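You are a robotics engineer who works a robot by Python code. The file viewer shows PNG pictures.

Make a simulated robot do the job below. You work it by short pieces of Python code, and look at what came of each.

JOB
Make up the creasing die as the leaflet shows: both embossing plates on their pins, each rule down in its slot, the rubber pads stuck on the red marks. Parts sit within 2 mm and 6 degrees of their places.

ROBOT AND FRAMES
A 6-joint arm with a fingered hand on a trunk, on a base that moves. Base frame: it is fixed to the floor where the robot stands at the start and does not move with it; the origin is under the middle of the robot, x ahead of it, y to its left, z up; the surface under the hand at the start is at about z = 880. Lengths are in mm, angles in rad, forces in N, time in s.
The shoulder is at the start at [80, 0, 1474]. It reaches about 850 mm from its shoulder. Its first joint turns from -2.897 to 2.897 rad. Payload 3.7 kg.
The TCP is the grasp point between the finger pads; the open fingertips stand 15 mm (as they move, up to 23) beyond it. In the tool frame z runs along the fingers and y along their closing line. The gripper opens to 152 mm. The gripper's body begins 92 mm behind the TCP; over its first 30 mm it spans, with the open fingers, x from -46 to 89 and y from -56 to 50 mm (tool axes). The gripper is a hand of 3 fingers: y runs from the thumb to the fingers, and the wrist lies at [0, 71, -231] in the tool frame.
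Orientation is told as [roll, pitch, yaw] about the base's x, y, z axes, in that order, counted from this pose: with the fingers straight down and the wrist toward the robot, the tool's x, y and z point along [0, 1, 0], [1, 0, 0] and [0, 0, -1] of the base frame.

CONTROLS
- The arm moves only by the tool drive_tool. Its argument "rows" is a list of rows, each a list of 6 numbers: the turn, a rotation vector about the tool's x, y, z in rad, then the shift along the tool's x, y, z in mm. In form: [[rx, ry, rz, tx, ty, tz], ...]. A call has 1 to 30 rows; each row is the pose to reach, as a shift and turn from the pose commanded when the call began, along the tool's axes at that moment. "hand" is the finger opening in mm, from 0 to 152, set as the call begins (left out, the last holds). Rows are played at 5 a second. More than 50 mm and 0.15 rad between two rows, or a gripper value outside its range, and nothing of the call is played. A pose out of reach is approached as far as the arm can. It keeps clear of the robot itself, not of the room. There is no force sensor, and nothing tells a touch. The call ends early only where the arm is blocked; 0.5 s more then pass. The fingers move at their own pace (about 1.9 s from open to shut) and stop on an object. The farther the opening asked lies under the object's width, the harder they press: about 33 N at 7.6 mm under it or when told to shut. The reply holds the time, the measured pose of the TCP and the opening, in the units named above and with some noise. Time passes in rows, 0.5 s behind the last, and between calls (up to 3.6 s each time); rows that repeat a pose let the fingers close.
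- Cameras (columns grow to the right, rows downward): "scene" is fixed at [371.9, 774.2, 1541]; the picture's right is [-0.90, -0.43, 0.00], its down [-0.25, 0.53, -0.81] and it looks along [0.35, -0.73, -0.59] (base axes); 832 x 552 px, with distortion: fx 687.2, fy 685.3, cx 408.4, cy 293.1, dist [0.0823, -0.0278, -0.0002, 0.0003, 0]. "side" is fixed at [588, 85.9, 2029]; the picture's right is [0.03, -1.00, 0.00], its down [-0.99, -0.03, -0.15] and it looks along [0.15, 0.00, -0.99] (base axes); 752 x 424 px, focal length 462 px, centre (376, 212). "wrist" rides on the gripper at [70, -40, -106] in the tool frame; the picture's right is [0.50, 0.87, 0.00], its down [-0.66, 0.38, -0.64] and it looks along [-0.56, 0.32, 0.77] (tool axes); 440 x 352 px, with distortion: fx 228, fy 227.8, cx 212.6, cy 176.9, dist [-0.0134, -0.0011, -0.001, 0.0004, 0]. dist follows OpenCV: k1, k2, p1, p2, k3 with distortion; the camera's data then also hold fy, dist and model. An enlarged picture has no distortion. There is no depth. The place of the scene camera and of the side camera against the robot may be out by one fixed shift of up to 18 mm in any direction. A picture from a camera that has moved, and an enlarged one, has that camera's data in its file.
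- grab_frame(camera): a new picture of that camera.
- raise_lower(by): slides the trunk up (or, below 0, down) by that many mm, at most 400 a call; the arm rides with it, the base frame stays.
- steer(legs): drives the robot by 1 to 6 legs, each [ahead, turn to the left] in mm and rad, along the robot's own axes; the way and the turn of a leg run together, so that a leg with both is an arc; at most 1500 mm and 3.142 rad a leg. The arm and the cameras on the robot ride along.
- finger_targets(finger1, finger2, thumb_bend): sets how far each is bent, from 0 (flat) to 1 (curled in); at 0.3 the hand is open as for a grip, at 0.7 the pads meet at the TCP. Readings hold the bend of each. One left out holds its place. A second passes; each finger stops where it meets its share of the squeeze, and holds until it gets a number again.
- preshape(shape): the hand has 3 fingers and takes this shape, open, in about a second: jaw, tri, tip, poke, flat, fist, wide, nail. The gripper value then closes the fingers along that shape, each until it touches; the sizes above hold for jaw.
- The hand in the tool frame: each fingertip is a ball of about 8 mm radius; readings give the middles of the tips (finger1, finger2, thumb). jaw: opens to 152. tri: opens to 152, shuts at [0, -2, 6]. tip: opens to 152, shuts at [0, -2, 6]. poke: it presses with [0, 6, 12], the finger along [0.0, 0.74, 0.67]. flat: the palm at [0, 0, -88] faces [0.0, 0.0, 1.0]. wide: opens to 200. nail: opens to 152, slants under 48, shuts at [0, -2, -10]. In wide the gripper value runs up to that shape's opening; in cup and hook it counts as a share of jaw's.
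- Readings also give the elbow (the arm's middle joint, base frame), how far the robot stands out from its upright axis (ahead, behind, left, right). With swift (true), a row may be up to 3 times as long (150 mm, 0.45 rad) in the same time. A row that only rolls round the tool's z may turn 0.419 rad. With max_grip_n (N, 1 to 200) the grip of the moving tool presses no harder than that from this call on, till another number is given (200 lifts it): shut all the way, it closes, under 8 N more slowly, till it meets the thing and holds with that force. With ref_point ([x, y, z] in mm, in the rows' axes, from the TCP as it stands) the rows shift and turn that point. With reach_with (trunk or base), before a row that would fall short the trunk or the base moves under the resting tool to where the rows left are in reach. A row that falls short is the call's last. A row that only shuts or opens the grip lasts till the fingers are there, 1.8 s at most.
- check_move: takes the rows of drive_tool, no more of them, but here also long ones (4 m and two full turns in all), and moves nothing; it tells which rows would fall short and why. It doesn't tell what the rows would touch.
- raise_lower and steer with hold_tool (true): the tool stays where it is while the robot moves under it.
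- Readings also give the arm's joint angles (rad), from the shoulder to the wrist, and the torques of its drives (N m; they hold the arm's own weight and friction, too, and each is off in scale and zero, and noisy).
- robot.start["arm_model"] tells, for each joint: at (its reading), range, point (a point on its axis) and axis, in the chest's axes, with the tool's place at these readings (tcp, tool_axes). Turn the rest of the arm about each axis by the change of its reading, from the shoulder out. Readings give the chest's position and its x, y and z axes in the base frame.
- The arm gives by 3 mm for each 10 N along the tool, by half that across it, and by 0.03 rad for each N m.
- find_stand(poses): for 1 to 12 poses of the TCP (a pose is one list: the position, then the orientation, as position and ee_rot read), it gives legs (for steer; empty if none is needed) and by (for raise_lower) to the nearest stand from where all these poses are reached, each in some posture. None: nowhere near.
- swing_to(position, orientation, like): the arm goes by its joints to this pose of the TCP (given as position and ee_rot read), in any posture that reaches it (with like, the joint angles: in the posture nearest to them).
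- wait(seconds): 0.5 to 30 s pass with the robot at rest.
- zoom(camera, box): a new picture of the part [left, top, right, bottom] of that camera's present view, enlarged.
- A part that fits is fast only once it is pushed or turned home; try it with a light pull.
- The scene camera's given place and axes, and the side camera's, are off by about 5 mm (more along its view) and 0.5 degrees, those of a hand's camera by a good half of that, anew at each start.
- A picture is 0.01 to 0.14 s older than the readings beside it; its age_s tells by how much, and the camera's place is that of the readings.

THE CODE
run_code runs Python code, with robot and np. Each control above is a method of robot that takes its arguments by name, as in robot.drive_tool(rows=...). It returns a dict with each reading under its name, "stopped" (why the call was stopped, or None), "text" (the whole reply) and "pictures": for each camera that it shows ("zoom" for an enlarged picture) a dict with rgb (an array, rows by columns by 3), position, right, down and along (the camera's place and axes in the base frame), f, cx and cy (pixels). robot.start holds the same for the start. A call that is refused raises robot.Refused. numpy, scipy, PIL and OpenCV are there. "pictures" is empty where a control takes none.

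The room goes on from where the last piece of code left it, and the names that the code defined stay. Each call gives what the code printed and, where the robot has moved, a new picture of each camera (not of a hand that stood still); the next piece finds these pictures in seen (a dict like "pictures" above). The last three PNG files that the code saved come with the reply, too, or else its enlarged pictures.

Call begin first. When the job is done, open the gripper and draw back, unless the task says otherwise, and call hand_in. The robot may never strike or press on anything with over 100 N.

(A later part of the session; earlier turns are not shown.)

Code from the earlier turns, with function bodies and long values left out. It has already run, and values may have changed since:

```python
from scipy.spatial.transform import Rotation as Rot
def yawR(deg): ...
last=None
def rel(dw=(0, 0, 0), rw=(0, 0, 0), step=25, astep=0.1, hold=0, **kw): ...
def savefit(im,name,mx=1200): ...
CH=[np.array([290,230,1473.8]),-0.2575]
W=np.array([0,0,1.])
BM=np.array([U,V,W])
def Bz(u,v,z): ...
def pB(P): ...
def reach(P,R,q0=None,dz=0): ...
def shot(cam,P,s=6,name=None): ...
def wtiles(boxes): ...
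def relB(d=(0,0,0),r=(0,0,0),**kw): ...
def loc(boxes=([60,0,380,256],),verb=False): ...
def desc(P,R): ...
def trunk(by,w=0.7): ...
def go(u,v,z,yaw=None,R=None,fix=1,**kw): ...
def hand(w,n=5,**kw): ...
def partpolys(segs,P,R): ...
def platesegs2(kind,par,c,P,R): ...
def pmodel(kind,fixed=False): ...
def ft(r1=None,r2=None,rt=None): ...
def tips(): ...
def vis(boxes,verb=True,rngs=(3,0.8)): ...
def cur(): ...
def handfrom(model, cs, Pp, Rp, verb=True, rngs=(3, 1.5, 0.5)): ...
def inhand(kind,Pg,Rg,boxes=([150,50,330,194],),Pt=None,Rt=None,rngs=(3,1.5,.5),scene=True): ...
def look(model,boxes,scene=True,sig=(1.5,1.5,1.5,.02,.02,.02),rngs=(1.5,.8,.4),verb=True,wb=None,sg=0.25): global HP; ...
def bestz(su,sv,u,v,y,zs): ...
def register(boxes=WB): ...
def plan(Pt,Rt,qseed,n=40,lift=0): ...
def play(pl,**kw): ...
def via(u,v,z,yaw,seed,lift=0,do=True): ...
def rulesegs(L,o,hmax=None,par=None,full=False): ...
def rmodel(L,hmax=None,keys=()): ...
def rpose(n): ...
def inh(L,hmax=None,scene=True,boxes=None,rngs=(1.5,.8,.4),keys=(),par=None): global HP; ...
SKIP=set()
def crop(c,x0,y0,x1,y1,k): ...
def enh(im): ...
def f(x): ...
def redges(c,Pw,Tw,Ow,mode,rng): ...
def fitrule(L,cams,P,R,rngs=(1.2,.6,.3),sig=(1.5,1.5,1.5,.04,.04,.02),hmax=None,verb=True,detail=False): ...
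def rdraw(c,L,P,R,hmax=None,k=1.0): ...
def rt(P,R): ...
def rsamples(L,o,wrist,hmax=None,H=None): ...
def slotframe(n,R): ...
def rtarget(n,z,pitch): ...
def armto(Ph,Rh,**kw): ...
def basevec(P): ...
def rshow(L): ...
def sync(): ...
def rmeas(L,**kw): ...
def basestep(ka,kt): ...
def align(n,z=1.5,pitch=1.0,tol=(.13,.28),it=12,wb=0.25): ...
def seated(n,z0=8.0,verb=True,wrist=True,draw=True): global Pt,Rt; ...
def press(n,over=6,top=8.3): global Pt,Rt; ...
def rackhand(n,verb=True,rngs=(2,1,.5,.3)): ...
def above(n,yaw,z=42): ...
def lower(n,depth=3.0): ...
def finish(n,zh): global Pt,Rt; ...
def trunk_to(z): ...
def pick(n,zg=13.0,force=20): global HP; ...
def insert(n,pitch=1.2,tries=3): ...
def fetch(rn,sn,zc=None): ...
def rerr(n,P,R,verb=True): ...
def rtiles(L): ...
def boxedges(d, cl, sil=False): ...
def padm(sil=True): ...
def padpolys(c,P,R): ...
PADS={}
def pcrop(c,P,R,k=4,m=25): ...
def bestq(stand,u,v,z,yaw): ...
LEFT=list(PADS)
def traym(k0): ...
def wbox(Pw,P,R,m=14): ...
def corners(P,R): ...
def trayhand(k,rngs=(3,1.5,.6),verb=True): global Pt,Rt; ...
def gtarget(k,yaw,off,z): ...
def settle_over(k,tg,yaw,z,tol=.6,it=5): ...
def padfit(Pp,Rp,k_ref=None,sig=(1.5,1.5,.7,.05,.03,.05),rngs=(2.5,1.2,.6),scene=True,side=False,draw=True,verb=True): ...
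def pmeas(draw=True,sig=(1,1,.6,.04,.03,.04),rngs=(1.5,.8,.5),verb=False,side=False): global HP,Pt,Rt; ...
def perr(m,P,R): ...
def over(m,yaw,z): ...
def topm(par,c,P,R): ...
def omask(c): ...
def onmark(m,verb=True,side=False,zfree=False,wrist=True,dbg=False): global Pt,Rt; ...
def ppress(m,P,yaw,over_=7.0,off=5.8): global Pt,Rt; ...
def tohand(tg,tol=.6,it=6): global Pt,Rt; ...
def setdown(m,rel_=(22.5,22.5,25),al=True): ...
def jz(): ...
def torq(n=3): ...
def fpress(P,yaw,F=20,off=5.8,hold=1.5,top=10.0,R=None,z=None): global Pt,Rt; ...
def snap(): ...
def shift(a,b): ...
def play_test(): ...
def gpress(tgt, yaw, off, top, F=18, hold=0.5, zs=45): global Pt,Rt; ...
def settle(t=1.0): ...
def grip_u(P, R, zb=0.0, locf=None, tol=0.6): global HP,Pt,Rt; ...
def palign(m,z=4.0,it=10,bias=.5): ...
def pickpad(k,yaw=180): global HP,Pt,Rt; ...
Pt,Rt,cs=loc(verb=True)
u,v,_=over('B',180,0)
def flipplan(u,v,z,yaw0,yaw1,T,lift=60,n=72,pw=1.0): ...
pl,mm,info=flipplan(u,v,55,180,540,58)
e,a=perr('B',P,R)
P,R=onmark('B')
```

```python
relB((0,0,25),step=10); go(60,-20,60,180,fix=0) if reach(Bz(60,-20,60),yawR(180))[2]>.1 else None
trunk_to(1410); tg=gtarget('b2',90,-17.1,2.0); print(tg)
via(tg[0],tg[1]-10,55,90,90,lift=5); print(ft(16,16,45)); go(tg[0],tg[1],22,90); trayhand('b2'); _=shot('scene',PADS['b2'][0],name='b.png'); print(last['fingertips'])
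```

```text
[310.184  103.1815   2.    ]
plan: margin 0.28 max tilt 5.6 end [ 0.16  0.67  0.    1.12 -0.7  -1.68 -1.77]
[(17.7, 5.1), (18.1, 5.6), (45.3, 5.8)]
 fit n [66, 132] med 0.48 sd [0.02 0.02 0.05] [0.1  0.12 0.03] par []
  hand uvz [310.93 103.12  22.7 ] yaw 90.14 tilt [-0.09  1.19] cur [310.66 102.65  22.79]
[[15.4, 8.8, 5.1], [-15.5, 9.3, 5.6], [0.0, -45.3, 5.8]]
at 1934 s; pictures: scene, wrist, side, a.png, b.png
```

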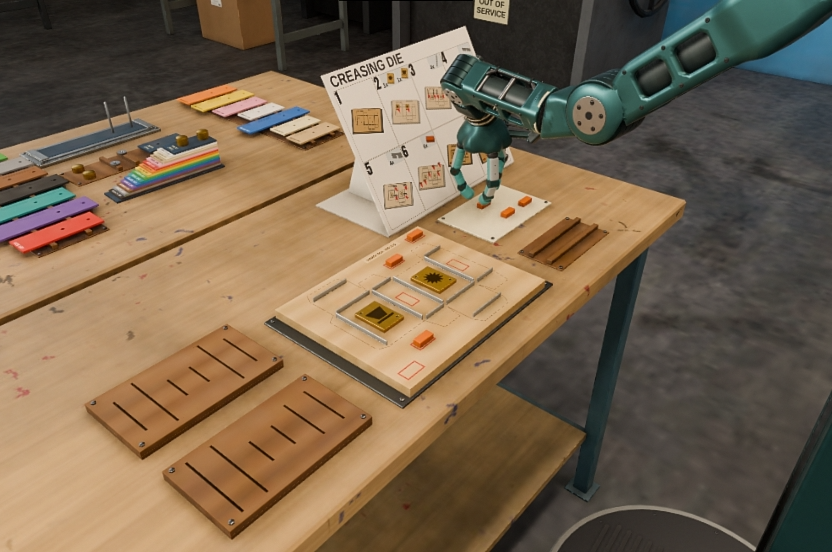

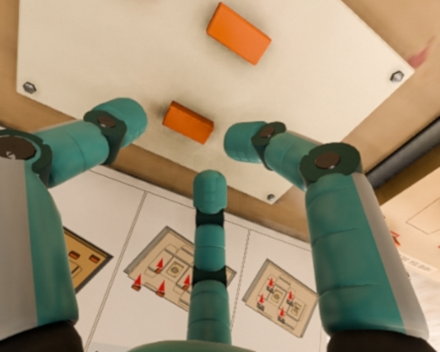

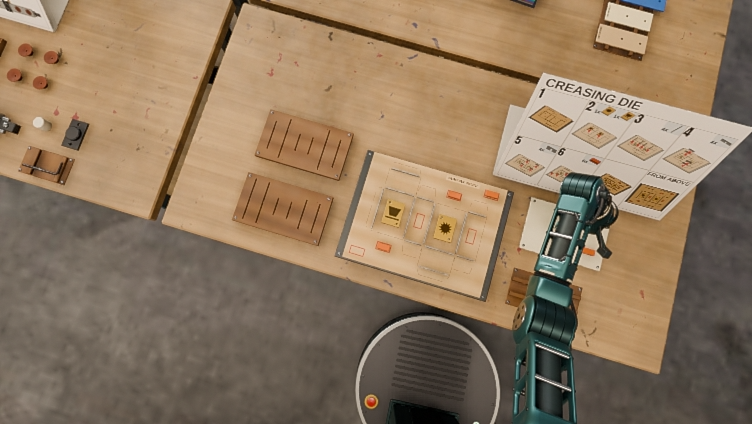

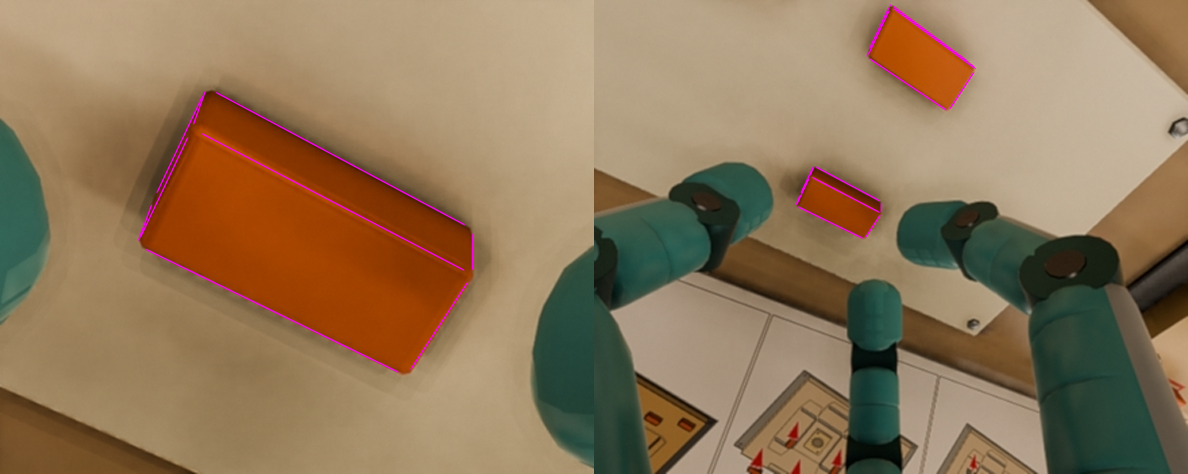

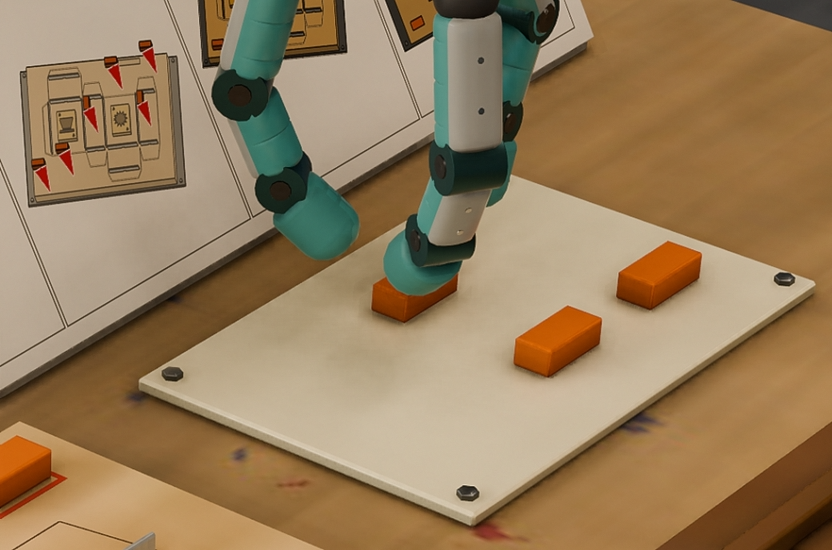

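```python
def settle_over(k,tg,yaw,z,tol=.6,it=5):
    for i in range(it):
        e=np.array([tg[0],tg[1],z])-pB(Pt); rw=Rot.from_matrix(yawR(yaw)@cur()[1].T).as_rotvec()
        if np.abs(e[:2]).max()<tol+.04*i and np.linalg.norm(rw)<np.radians(.6) and abs(e[2])<2: return True
        rel(e@BM,rw if np.linalg.norm(rw)>np.radians(.45) else (0,0,0),step=6); settle(.9); trayhand(k,verb=False)
    return False
print(desc(*cur())); assert settle_over('b2',tg,90,15,it=8); print(desc(*cur()))
trunk(4.0-pB(Pt)[2]); trayhand('b2',verb=False); trunk(min(-1.0,1.9-pB(Pt)[2])); trayhand('b2',verb=False)
P,R=PADS['b2']; y0=(Rt.T@(P-Pt))[1]; print(Rt.T@(P-Pt))
print(ft(11.5,11.5,23-y0+.3)); P2,R2=padfit(P,R,sig=(1,1,.5,.03,.03,.04))
```

```text
uvz [310.66 102.65  22.79] yaw 90.15 tilt [-0.13  0.06]
  hand uvz [309.7  104.73  15.24] yaw 90.14 tilt [-0.01  0.98] cur [309.93 104.06  15.26]
  hand uvz [310.16 103.4   14.22] yaw 90.12 tilt [-0.    1.25] cur [310.46 102.57  14.14]
uvz [310.46 102.57  14.14] yaw 90.20 tilt [-0.06 -0.  ]
  hand uvz [310.28 103.97   3.97] yaw 90.21 tilt [-0.02 -0.01] cur [309.88 103.82   4.25]
  hand uvz [310.33 104.08   1.84] yaw 90.23 tilt [-0.04 -0.1 ] cur [310.38 103.58   1.64]
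[  0.9551 -16.9522   6.2261]
[(12.4, 6.0), (12.4, 5.6), (40.5, 6.0)]
 fit n [66, 9] med 0.5 sd [0.09 0.04 0.08] [0.4  0.93 0.18] par []
 pad uvz [327.65 103.74  -4.82] rot(u,v,z) [-3.33  3.28  1.92] in tool [  0.4  -17.32   6.65]
at 1942 s; pictures: scene, wrist, side, a.png, b.png
```

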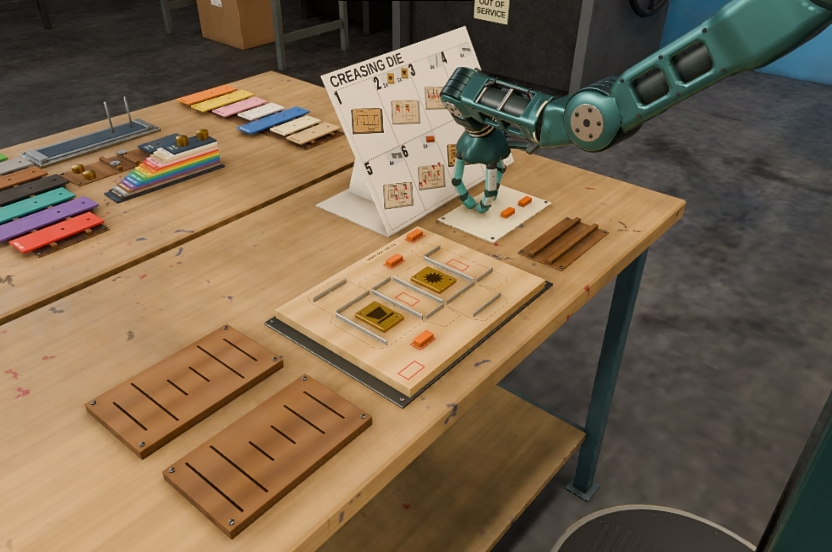

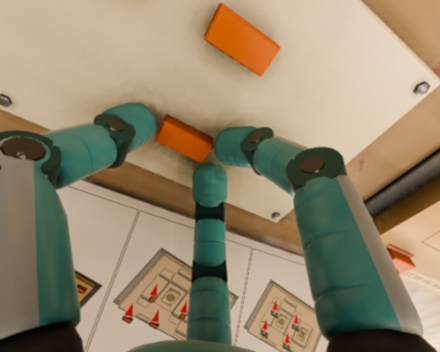

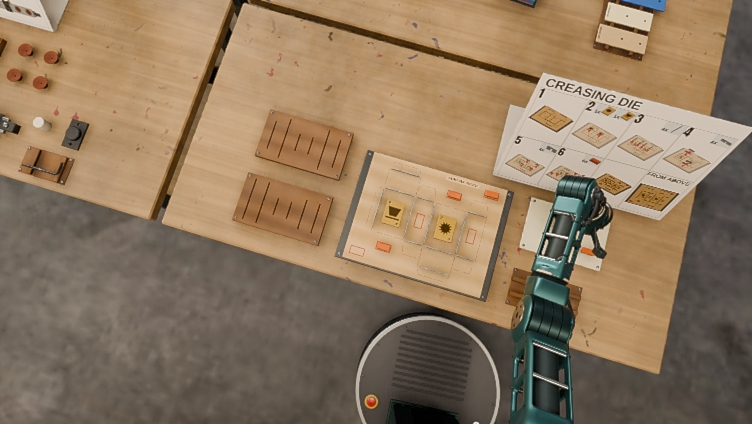

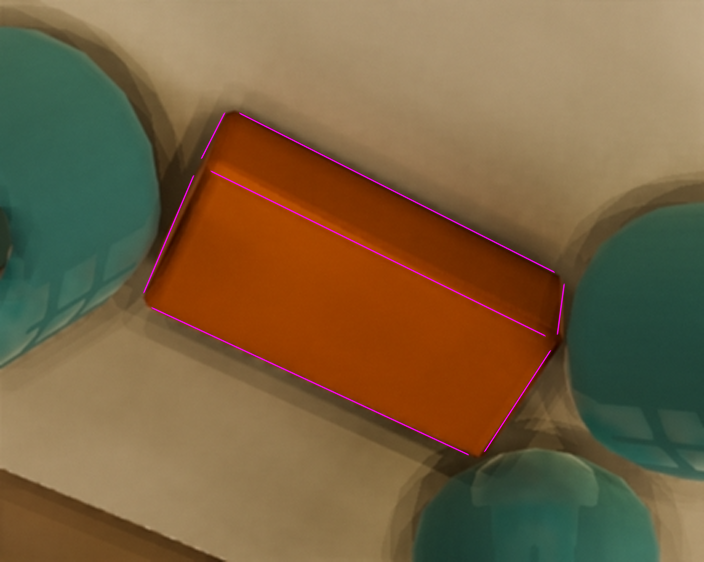

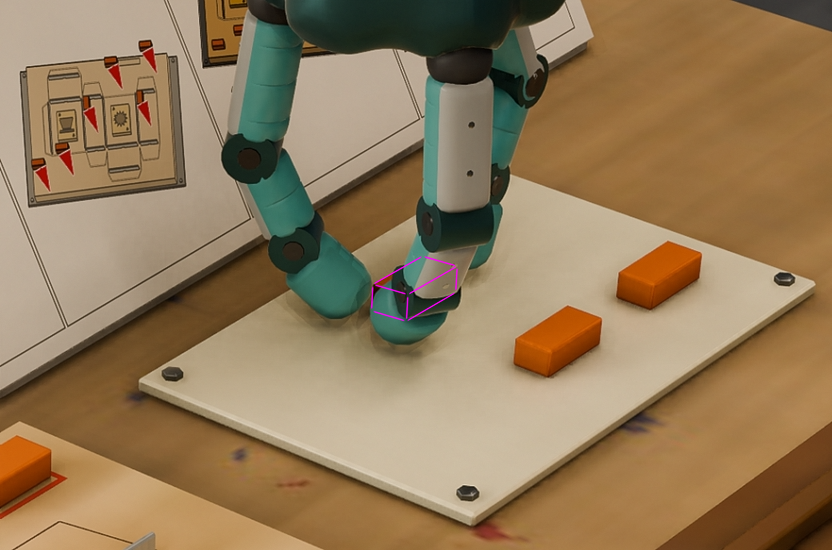

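```python
print(ft(9.8,9.8,38.7)); print(ft(7.5,7.5,36.3)); LEFT.remove('b2'); HP=(Rt.T@(P-Pt)*[0.3,1,1],Rt.T@R)
trunk(6); print(tips()); trayhand('a2',verb=False); P2,R2=padfit(Pt+Rt@HP[0],Rt@HP[1],sig=(1,1,1,.04,.03,.04),scene=False)
```

```text
[(9.7, 6.8), (10.0, 6.4), (40.1, 6.0)]
[(8.8, 7.8), (10.5, 7.1), (37.3, 5.8)]
[(8.8, 7.8), (10.5, 7.1), (37.3, 5.8)]
  hand uvz [310.38 102.98   9.57] yaw 90.21 tilt [-0.13  1.85] cur [310.12 102.8    8.8 ]
 fit n [45] med 0.29 sd [0.18 0.1  0.11] [0.92 1.67 0.5 ] par []
 pad uvz [327.54 103.27   2.2 ] rot(u,v,z) [-1.19 -0.35  0.31] in tool [  0.01 -17.18   7.34]
at 1947 s; pictures: scene, wrist, side, a.png
```

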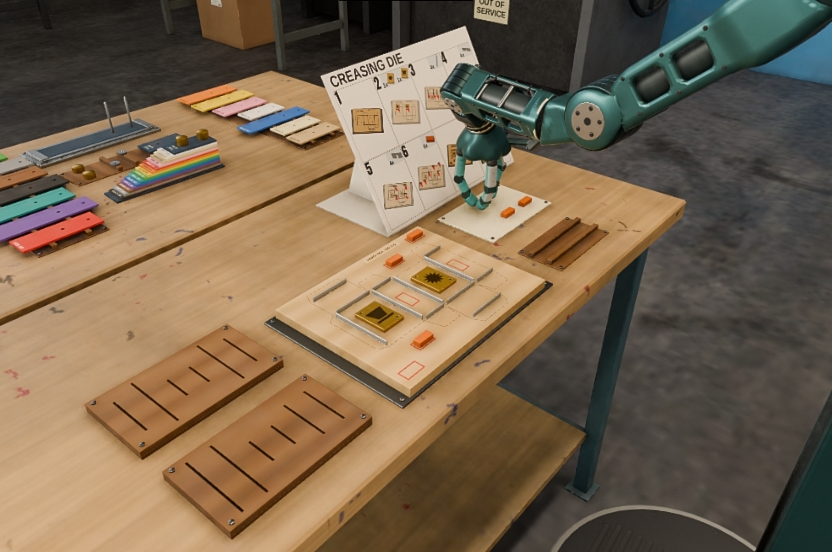

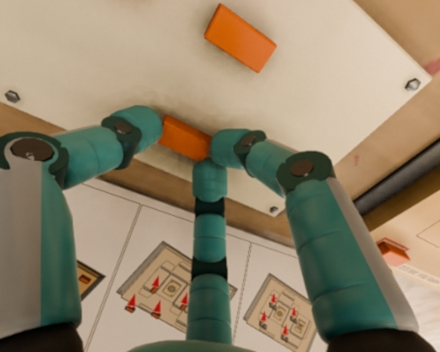

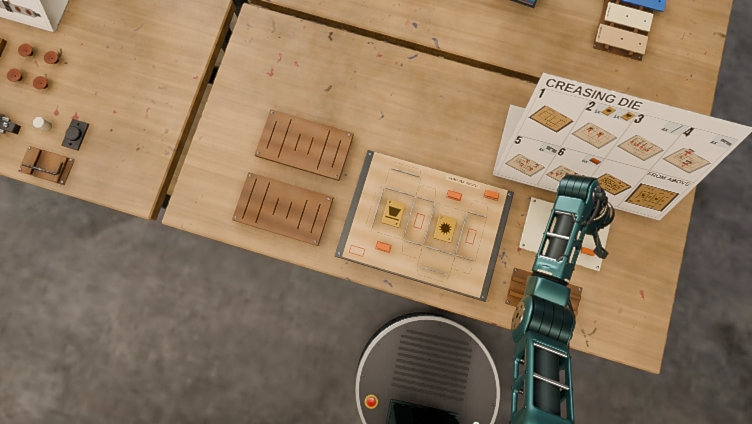

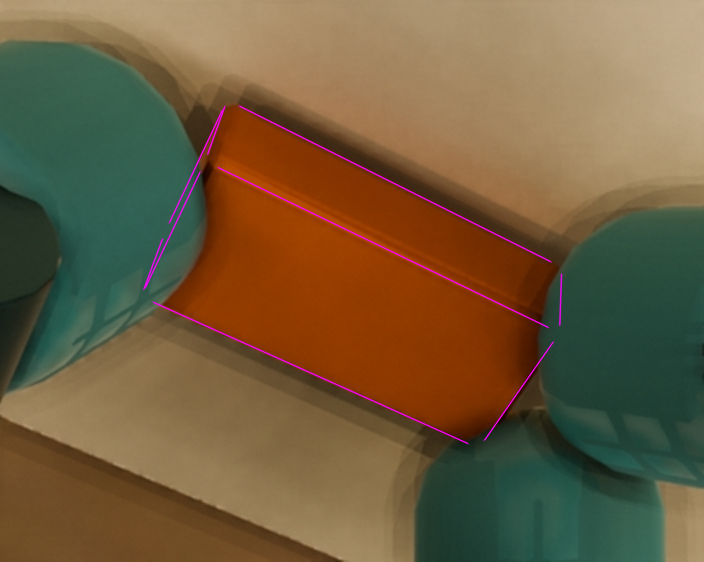

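```python
HP=(Rt.T@(P2-Pt),Rt.T@R2); settle(3); relB((0,0,12),step=6); settle(1)
Pt,Rt=cur(); P3,R3=padfit(Pt+Rt@HP[0],Rt@HP[1],sig=(1,1,1,.04,.03,.04),scene=False,draw=False); d=Rt.T@(P3-Pt)-HP[0]; print(d); assert np.abs(d).max()<.7
relB((0,0,28),step=10); settle(.5); u,v,_=over('R',180,0); print(u,v)
via(u,v,52,180,-180,lift=5); trunk_to(1462); SKIP.add('R'); go(u,v,32,180); P,R=pmeas(verb=True); perr('R',P,R); print(last['joint angles'])
```

```text
fit n [46] med 0.13 sd [0.07 0.08 0.15] [0.84 0.98 0.47] par []
 pad uvz [328.18 102.87  12.66] rot(u,v,z) [-9.73 -0.45  0.27] in tool [ -0.36 -17.12   6.95]
[-0.3685  0.0509 -0.3894]
104.9881524435956 -17.175632079975852
plan: margin 0.11 max tilt 6.9 end [-0.21  0.17  0.    1.96 -0.19 -1.46 -2.89]
 fit n [45, 29] med 0.54 sd [0.03 0.05 0.03] [0.5  0.24 0.13] par []
 pad uvz [105.38  -0.41  24.88] rot(u,v,z) [-1.83 -0.87 90.5 ] in tool [  0.23 -16.95   7.34]
  R err uv 0.69 -0.26 bottom z 15.18 yaw 0.50 | hand z 32.21
[-0.209, 0.108, 0.0, 1.737, -0.199, -1.175, -2.841]
at 1963 s; pictures: scene, wrist, side, a.png, b.png
```

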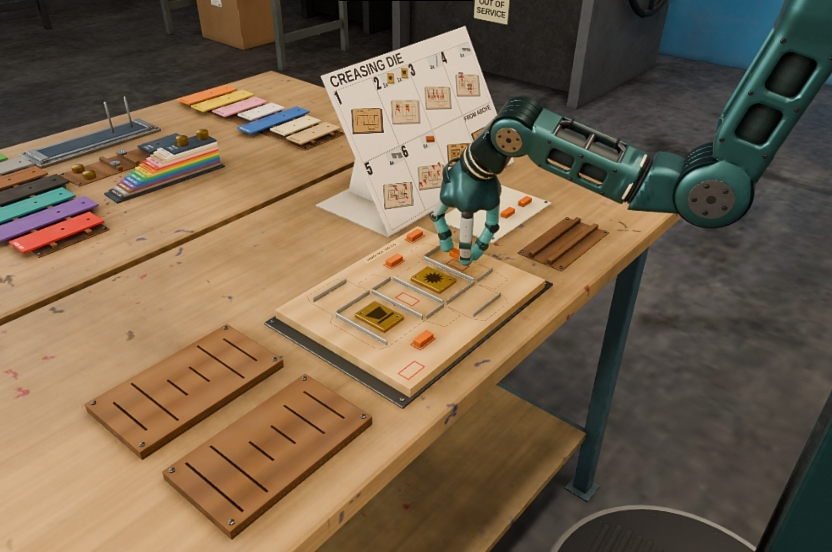

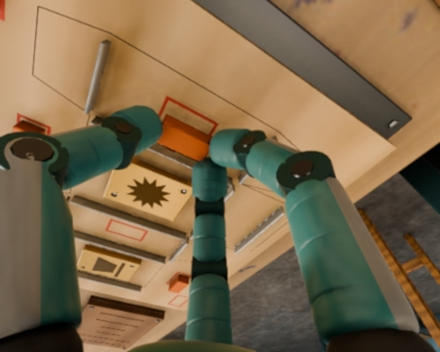

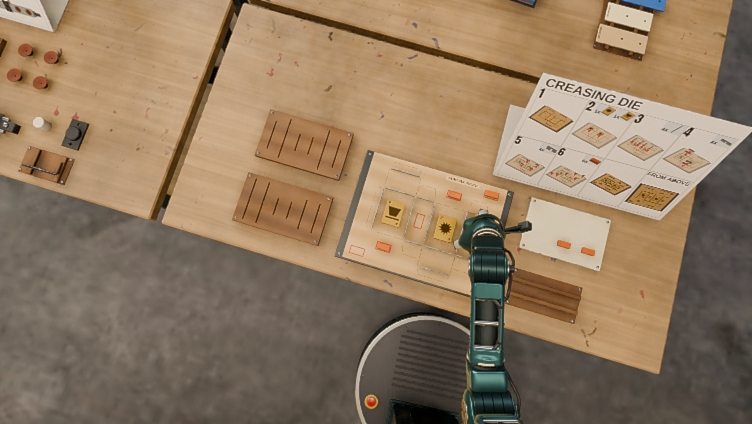

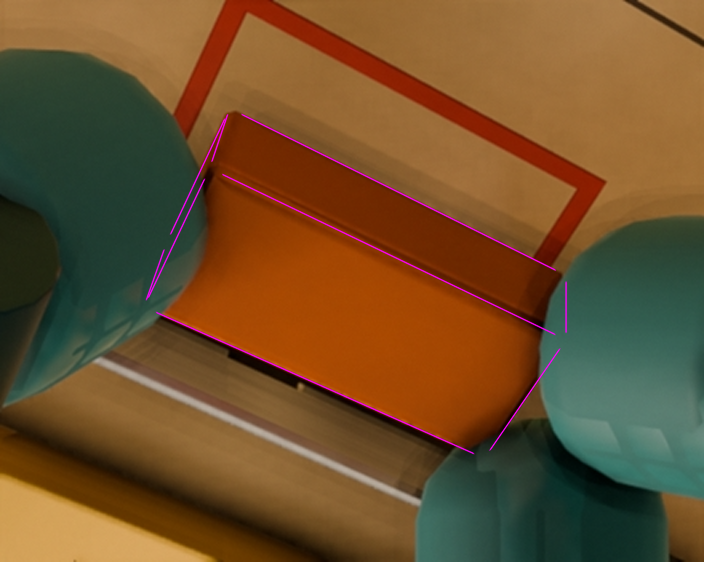

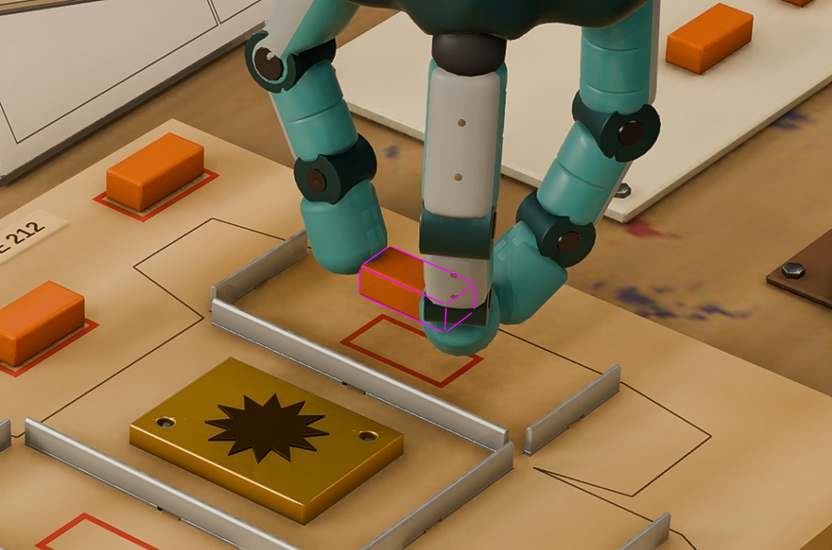

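```python
assert palign('R',bias=.2)
P,R=Pt+Rt@HP[0],Rt@HP[1]; e,a=perr('R',P,R); z0=pB(Pt)[2]
by=max(-e[2]-0.2,15.4-z0); trunk(by); P,R=pmeas(); perr('R',P,R); print('short by %.2f'%(pB(Pt)[2]-z0-by))
print(ft(12,12,42.5)); Pt,Rt,cs=loc(); print(desc(Pt,Rt)); shot('scene',P,name='c.png'); P,R=onmark('R')
```

```text
pad uvz [105.4   -0.4   24.87] rot(u,v,z) [-1.6  -0.85 90.5 ] in tool [  0.25 -16.96   7.34]
  R err uv 0.66 -0.25 bottom z 15.17 yaw 0.50 | hand z 32.20
 pad uvz [103.94   0.29  13.96] rot(u,v,z) [-2.93 -0.74 90.57] in tool [  0.36 -17.13   7.01]
  R err uv -0.57 0.42 bottom z 4.27 yaw 0.57 | hand z 20.97
 pad uvz [105.58   0.18  14.63] rot(u,v,z) [ 1.01 -0.35 90.77] in tool [  0.59 -17.14   7.2 ]
  R err uv 0.41 0.23 bottom z 4.94 yaw 0.77 | hand z 21.84
 pad uvz [105.69  -1.2   14.65] rot(u,v,z) [ 0.38 -0.04 89.98] in tool [  0.56 -17.19   7.16]
  R err uv 0.63 -1.19 bottom z 4.95 yaw -0.02 | hand z 21.80
 pad uvz [105.11  -0.32  14.58] rot(u,v,z) [ 0.77  0.01 89.98] in tool [  0.62 -17.21   7.1 ]
  R err uv -0.02 -0.33 bottom z 4.88 yaw -0.02 | hand z 21.68
  R err uv -0.02 -0.33 bottom z 4.88 yaw -0.02 | hand z 21.68
 pad uvz [104.71  -0.41   9.28] rot(u,v,z) [ 3.74 -3.88 87.19] in tool [  0.31 -16.78   7.63]
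  R err uv -0.89 0.27 bottom z -0.38 yaw -2.81 | hand z 16.89
short by 0.30
[(14.4, 6.9), (14.0, 7.4), (44.1, 5.9)]
uvz [104.21 -17.33  16.46] yaw 179.36 tilt [0.09 0.05]
 fit n [54, 26] med 0.48 sd [0.02 0.02 0.02] [0.02 0.02 0.09] par []
 pad uvz [104.69  -0.28   9.7 ] rot(u,v,z) [ 0.   -0.   89.17]
  R err uv -0.31 -0.28 bottom z -0.00 yaw -0.83 | hand z 16.46
at 1972 s; pictures: scene, wrist, side, c.png, a.png, b.png
```

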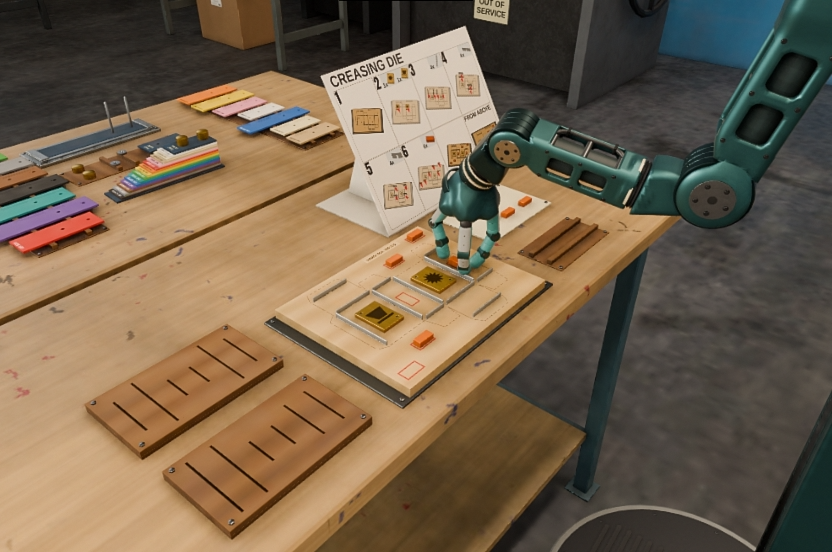

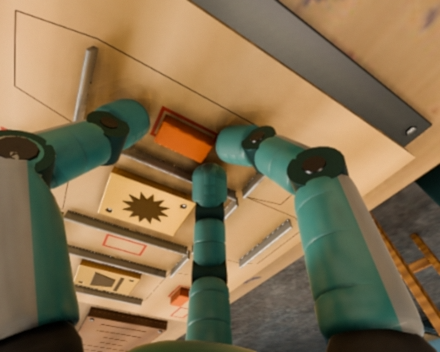

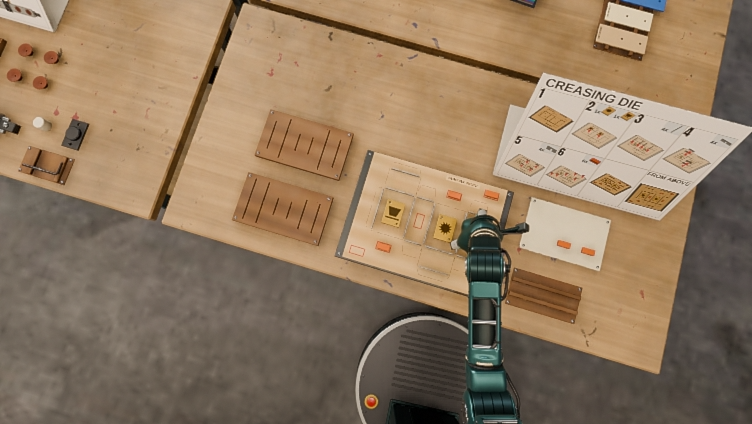

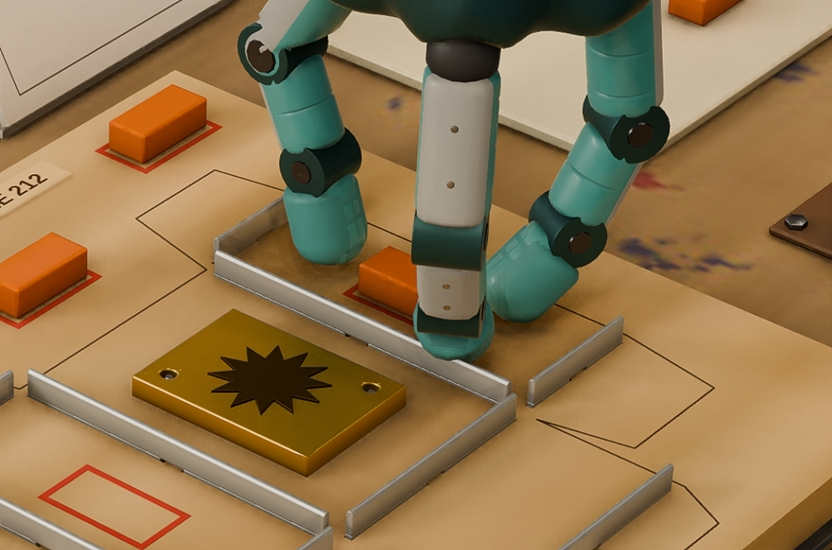

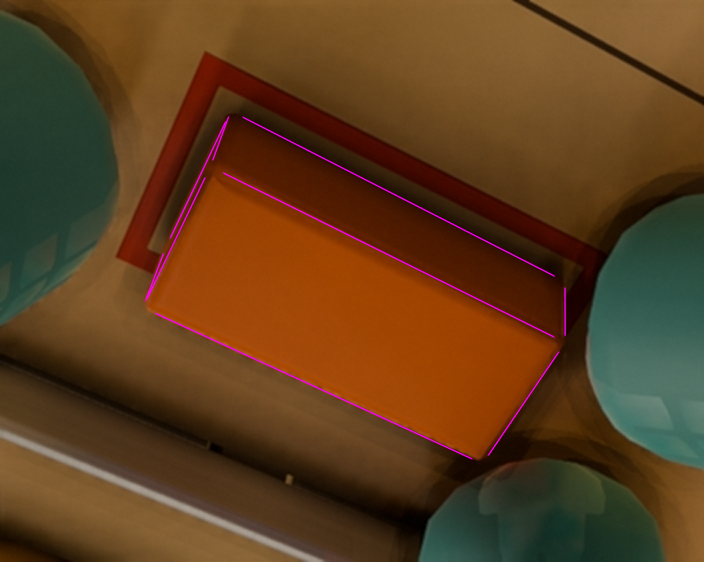

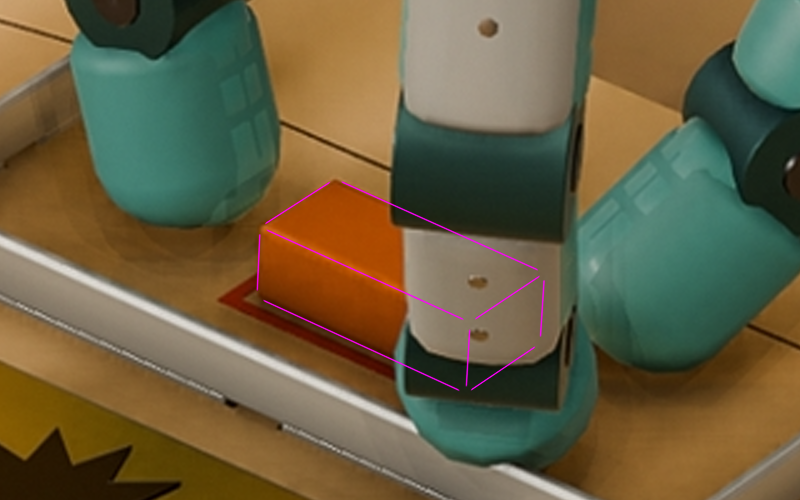

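```python
relB((0,0,26),step=6); settle(.6); hand(0,n=10,max_grip_n=7); print(tips())
p=pB(P); gpress((p[0],p[1]),150,(-5.8,0),10.0,F=19,hold=1.5); hand(34,n=4); P,R=onmark('R')
```

```text
[(6.2, 6.2), (7.0, 7.1), (7.5, 6.4)]
  press (np.float64(104.69113762235968), np.float64(-0.27728502900813995)) over 13.7 F 20.2 uvz [99.3   0.04 24.44] yaw 149.93 tilt [0.13 0.36] None
 fit n [72, 39] med 0.67 sd [0.02 0.01 0.01] [0.02 0.02 0.08] par []
 pad uvz [104.65  -0.09   9.68] rot(u,v,z) [ 0.   -0.01 90.1 ]
  R err uv -0.35 -0.09 bottom z -0.02 yaw 0.10 | hand z 33.88
at 1994 s; pictures: scene, wrist, side, a.png, b.png
```

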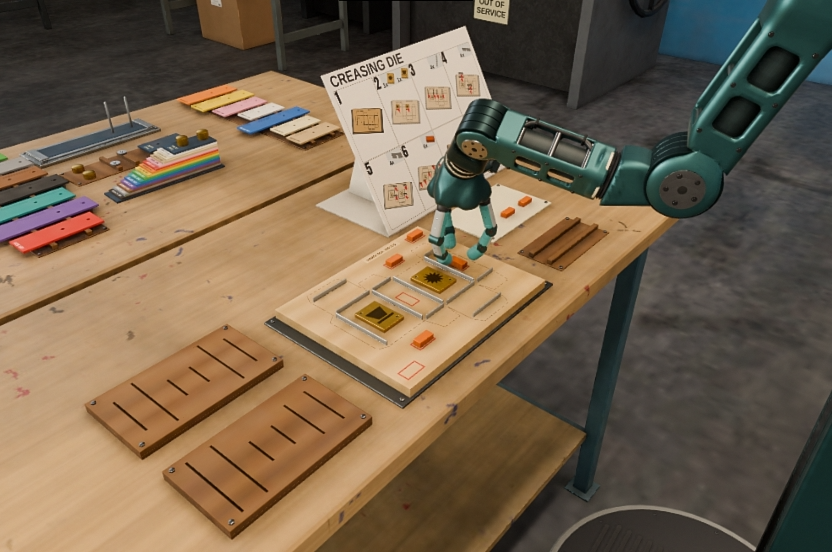

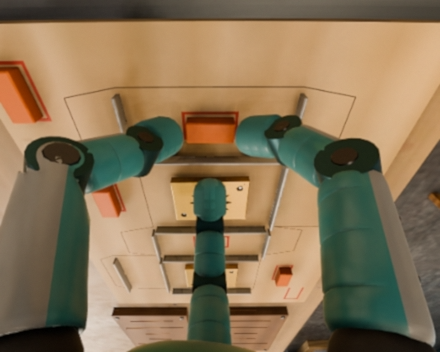

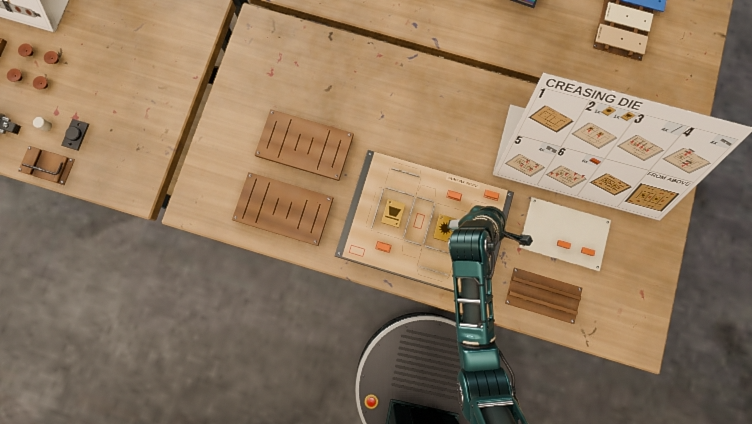

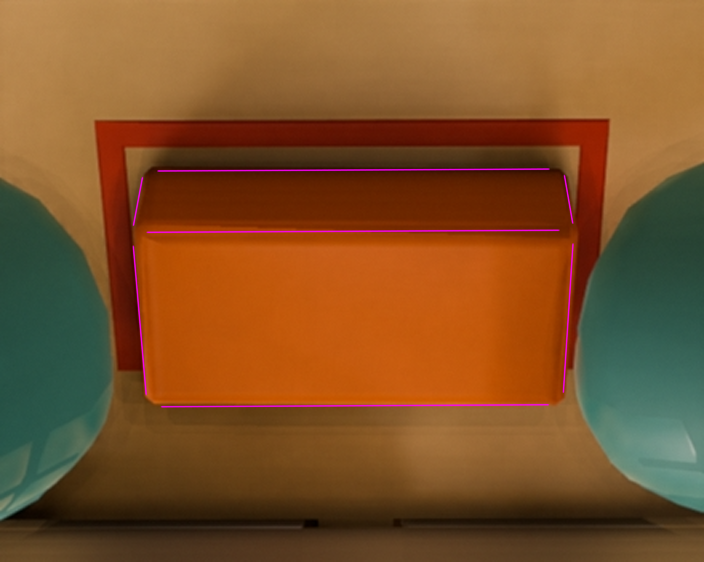

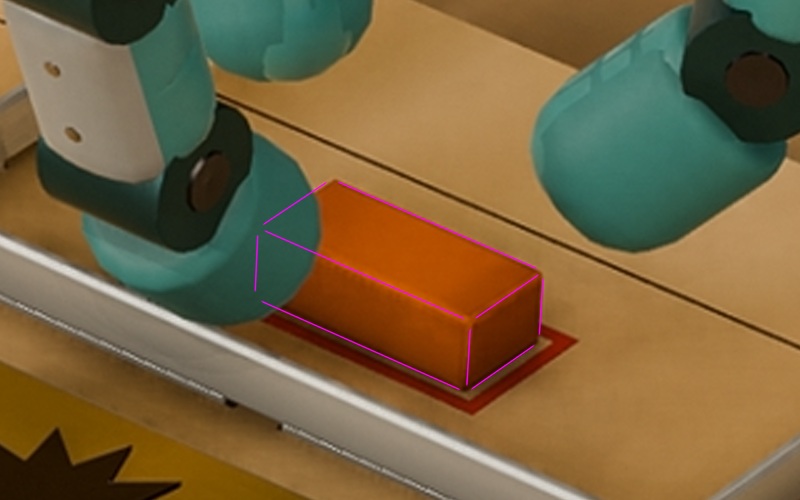

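```python
def pickend(k,to=43.5):
    global HP,Pt,Rt
    tg=gtarget(k,90,-17.1,2.0)
    via(tg[0],tg[1],52,90,90,lift=5); print(ft(15,15,to)); go(tg[0],tg[1],22,90); trayhand(k)
    assert settle_over(k,tg,90,15,it=8); print(desc(*cur()))
    trunk(4.0-pB(Pt)[2]); trayhand(k,verb=False); trunk(min(-1.0,1.7-pB(Pt)[2])); trayhand(k,verb=False)
    P,R=PADS[k]; p=Rt.T@(P-Pt); print(p); shot('scene',P,name='b.png'); return P,R,p
relB((0,0,20),step=10); settle(.5); trunk_to(1430); P,R,p=pickend('a2')
```

```text
plan: margin 0.28 max tilt 1.6 end [ 0.17  0.5   0.    1.35 -0.71 -1.73 -1.82]
[(15.8, 6.9), (15.9, 6.6), (43.6, 6.0)]
 fit n [66, 132] med 0.39 sd [0.06 0.02 0.11] [0.14 0.12 0.07] par []
  hand uvz [309.38  47.19  22.33] yaw 89.50 tilt [ 0.69 -0.02] cur [310.11  46.21  21.36]
  hand uvz [310.8   47.11  15.51] yaw 89.48 tilt [ 0.73 -0.01] cur [311.41  46.44  15.39]
  hand uvz [310.53  46.98  14.89] yaw 89.46 tilt [0.76 0.05] cur [311.01  46.62  15.09]
uvz [311.01  46.62  15.09] yaw 89.72 tilt [0.07 0.02]
  hand uvz [310.77  47.2    4.14] yaw 89.45 tilt [ 0.71 -0.07] cur [311.28  46.22   4.18]
  hand uvz [310.85  47.09   2.07] yaw 89.46 tilt [ 0.7  -0.08] cur [310.85  46.46   1.49]
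[ -0.2111 -16.3282   6.6719]
at 2011 s; pictures: scene, wrist, side, a.png, b.png
```

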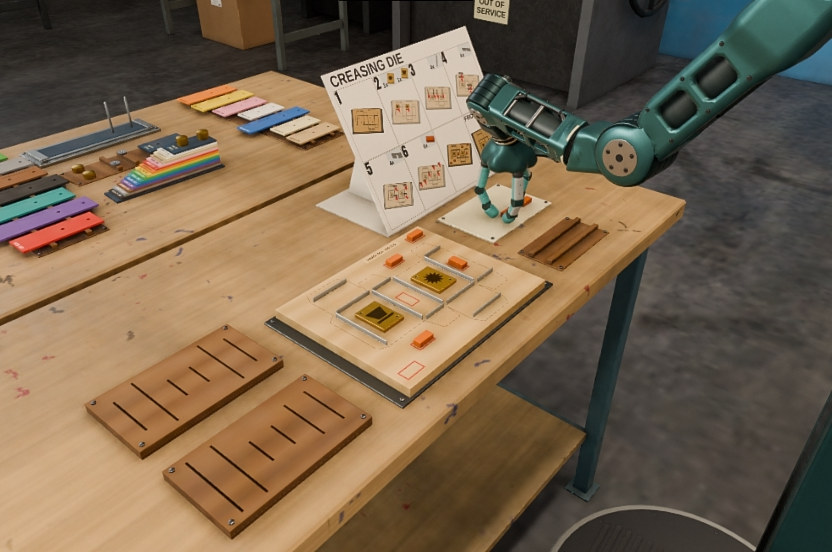

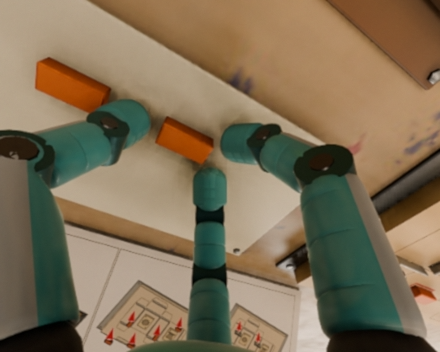

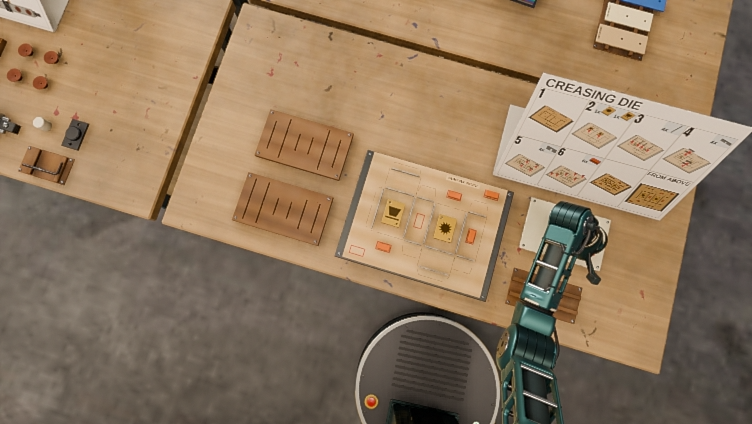

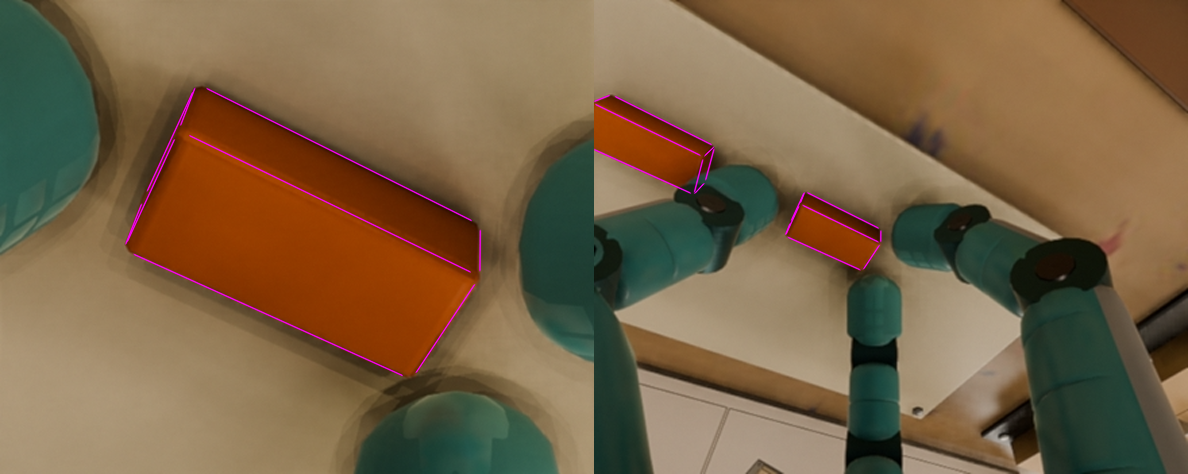

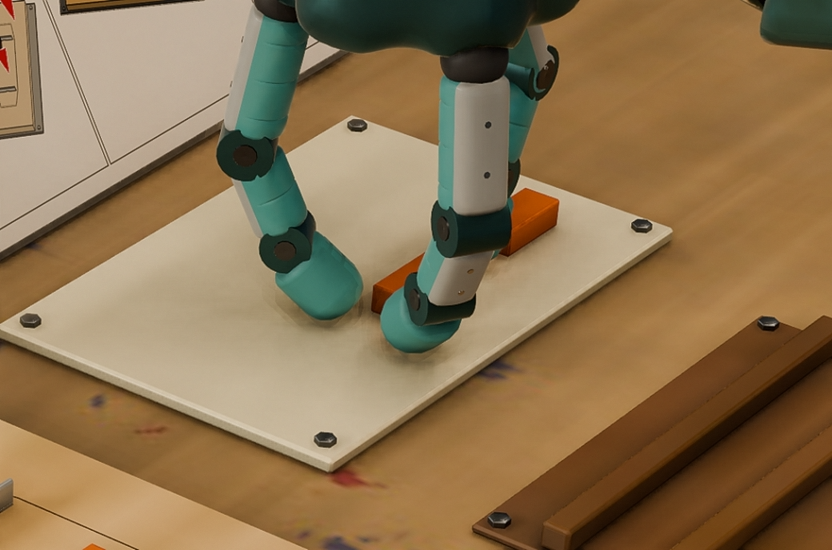

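```python
def gripend(k,P,R,p):
    global HP,Pt,Rt
    y0=p[1]; d=17.1+y0
    print(ft(11.5+d,11.5+d,23.3-y0)); print(ft(9.8+d,9.8+d,21.7-y0)); print(ft(7.5+d*.5,7.5+d*.5,19.3-y0)); LEFT.remove(k); HP=(np.array([0.3,-17.1,7.1]),Rt.T@R)
    trunk(6); Pt=Pt+6*W; P2,R2=padfit(Pt+Rt@HP[0],Rt@HP[1],sig=(1,1,.6,.03,.03,.04),scene=False); assert (Rt.T@(P2-Pt))[2]<8.6
gripend('a2',P,R,p); _=shot('scene',P,name='b.png')
```

```text
[(14.2, 5.7), (14.2, 7.5), (41.1, 6.1)]
[(12.4, 6.4), (12.2, 7.5), (39.6, 5.9)]
[(10.1, 6.3), (8.0, 6.2), (39.1, 7.0)]
 fit n [48] med 0.63 sd [0.27 0.05 0.24] [0.33 1.51 0.21] par []
 pad uvz [328.17  45.36   1.12] rot(u,v,z) [-0.1   9.77  7.54] in tool [  1.56 -17.25   7.17]
at 2018 s; pictures: scene, wrist, side, a.png, b.png
```

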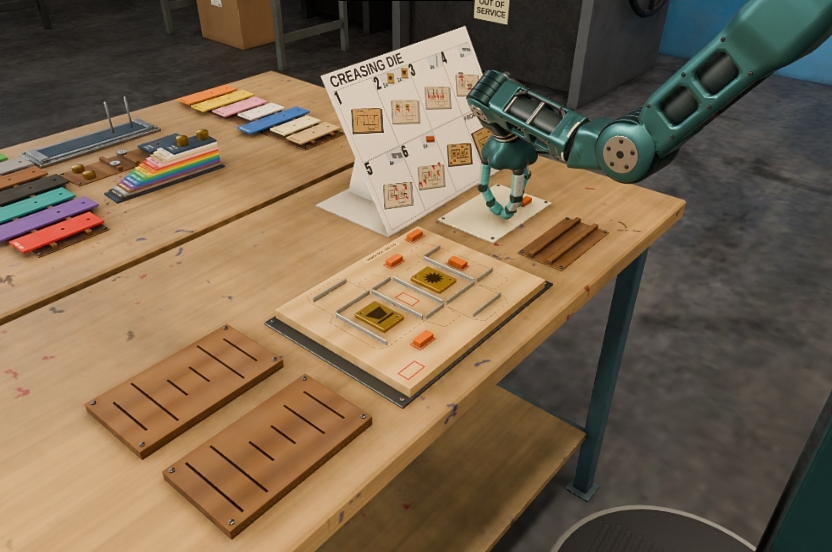

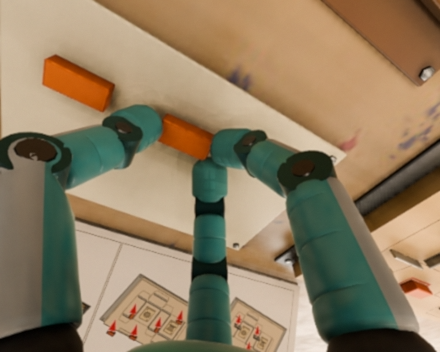

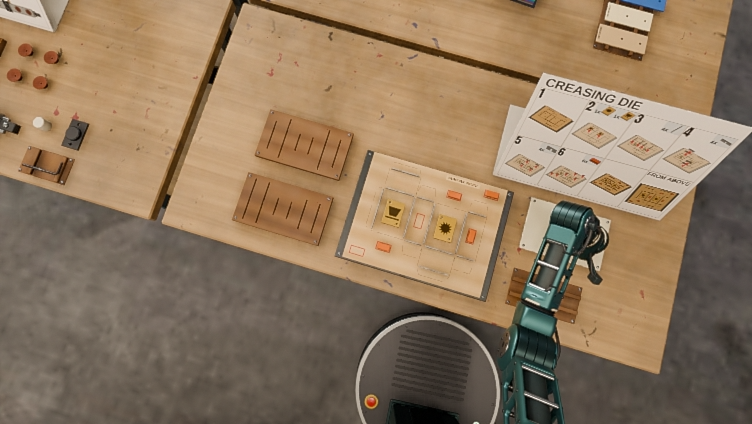

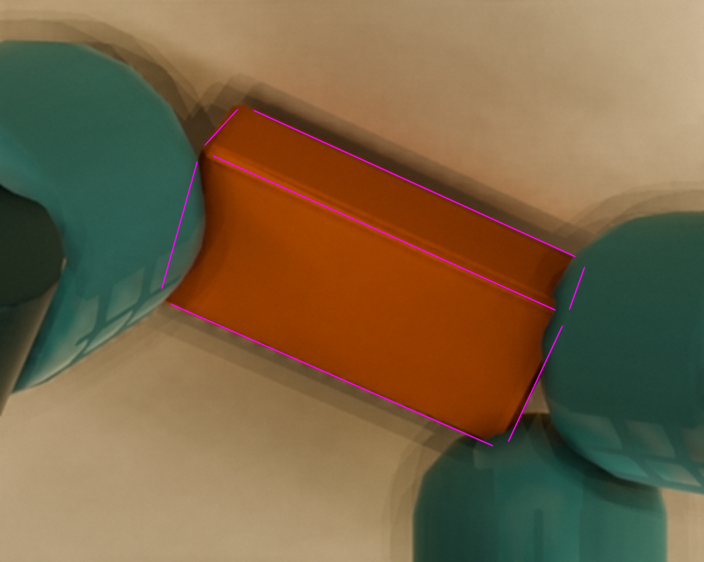

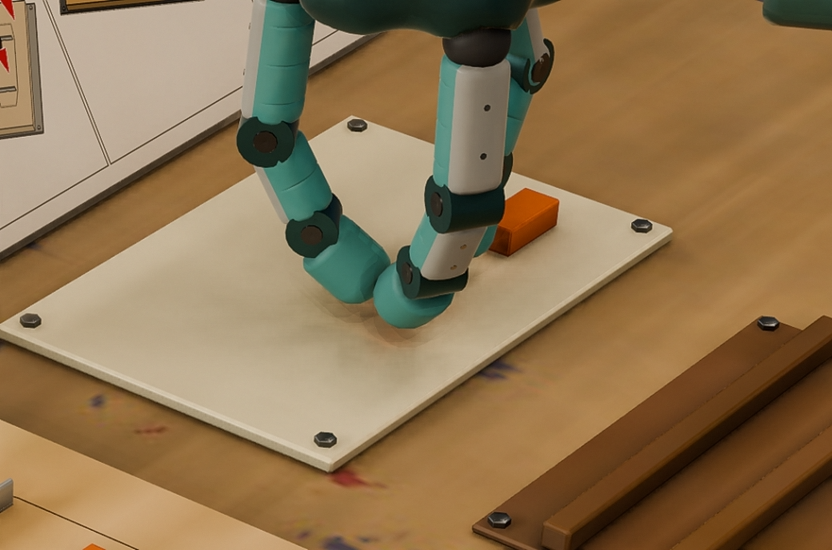

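```python
bx=[150,100,230,164]; i0=wtiles([bx])[0]['rgb']; settle(3); relB((0,0,12),step=6); settle(1); i1=wtiles([bx])[0]['rgb']
m0,m1=[omask({'rgb':i,'f':1,'position':np.zeros(3)})['rgb'][...,0]>200 for i in (i0,i1)]; print((m0^m1).sum(),m0.sum()); savefit(np.hstack([i0,i1]),'c.png')
assert (m0^m1).sum()<.05*m0.sum()
relB((0,0,28),step=10); settle(.5); u,v,_=over('C',180,0); print(u,v)
via(u,v,52,180,-180,lift=5); trunk_to(1462); SKIP.add('C'); go(u,v,32,180); P,R=pmeas(verb=True,sig=(1.5,1,1,.08,.08,.06),rngs=(2,1.2,.8,.5)); perr('C',P,R); print(last['joint angles'])
```

```text
653 44435
-25.299999999999972 -17.100000000000094
plan: margin 0.27 max tilt 3.2 end [-0.53  0.31  0.    1.69 -0.39 -1.41 -2.58]
 fit n [46, 22] med 1.08 sd [0.03 0.13 0.03] [1.51 0.28 0.15] par []
 pad uvz [-24.11  -0.72  24.39] rot(u,v,z) [-5.33  2.86 93.47] in tool [  0.88 -17.04   7.85]
  C err uv 1.82 -1.15 bottom z 14.75 yaw 3.47 | hand z 32.26
[-0.534, 0.279, 0.0, 1.506, -0.407, -1.215, -2.492]
at 2032 s; pictures: scene, wrist, side, c.png, a.png, b.png
```

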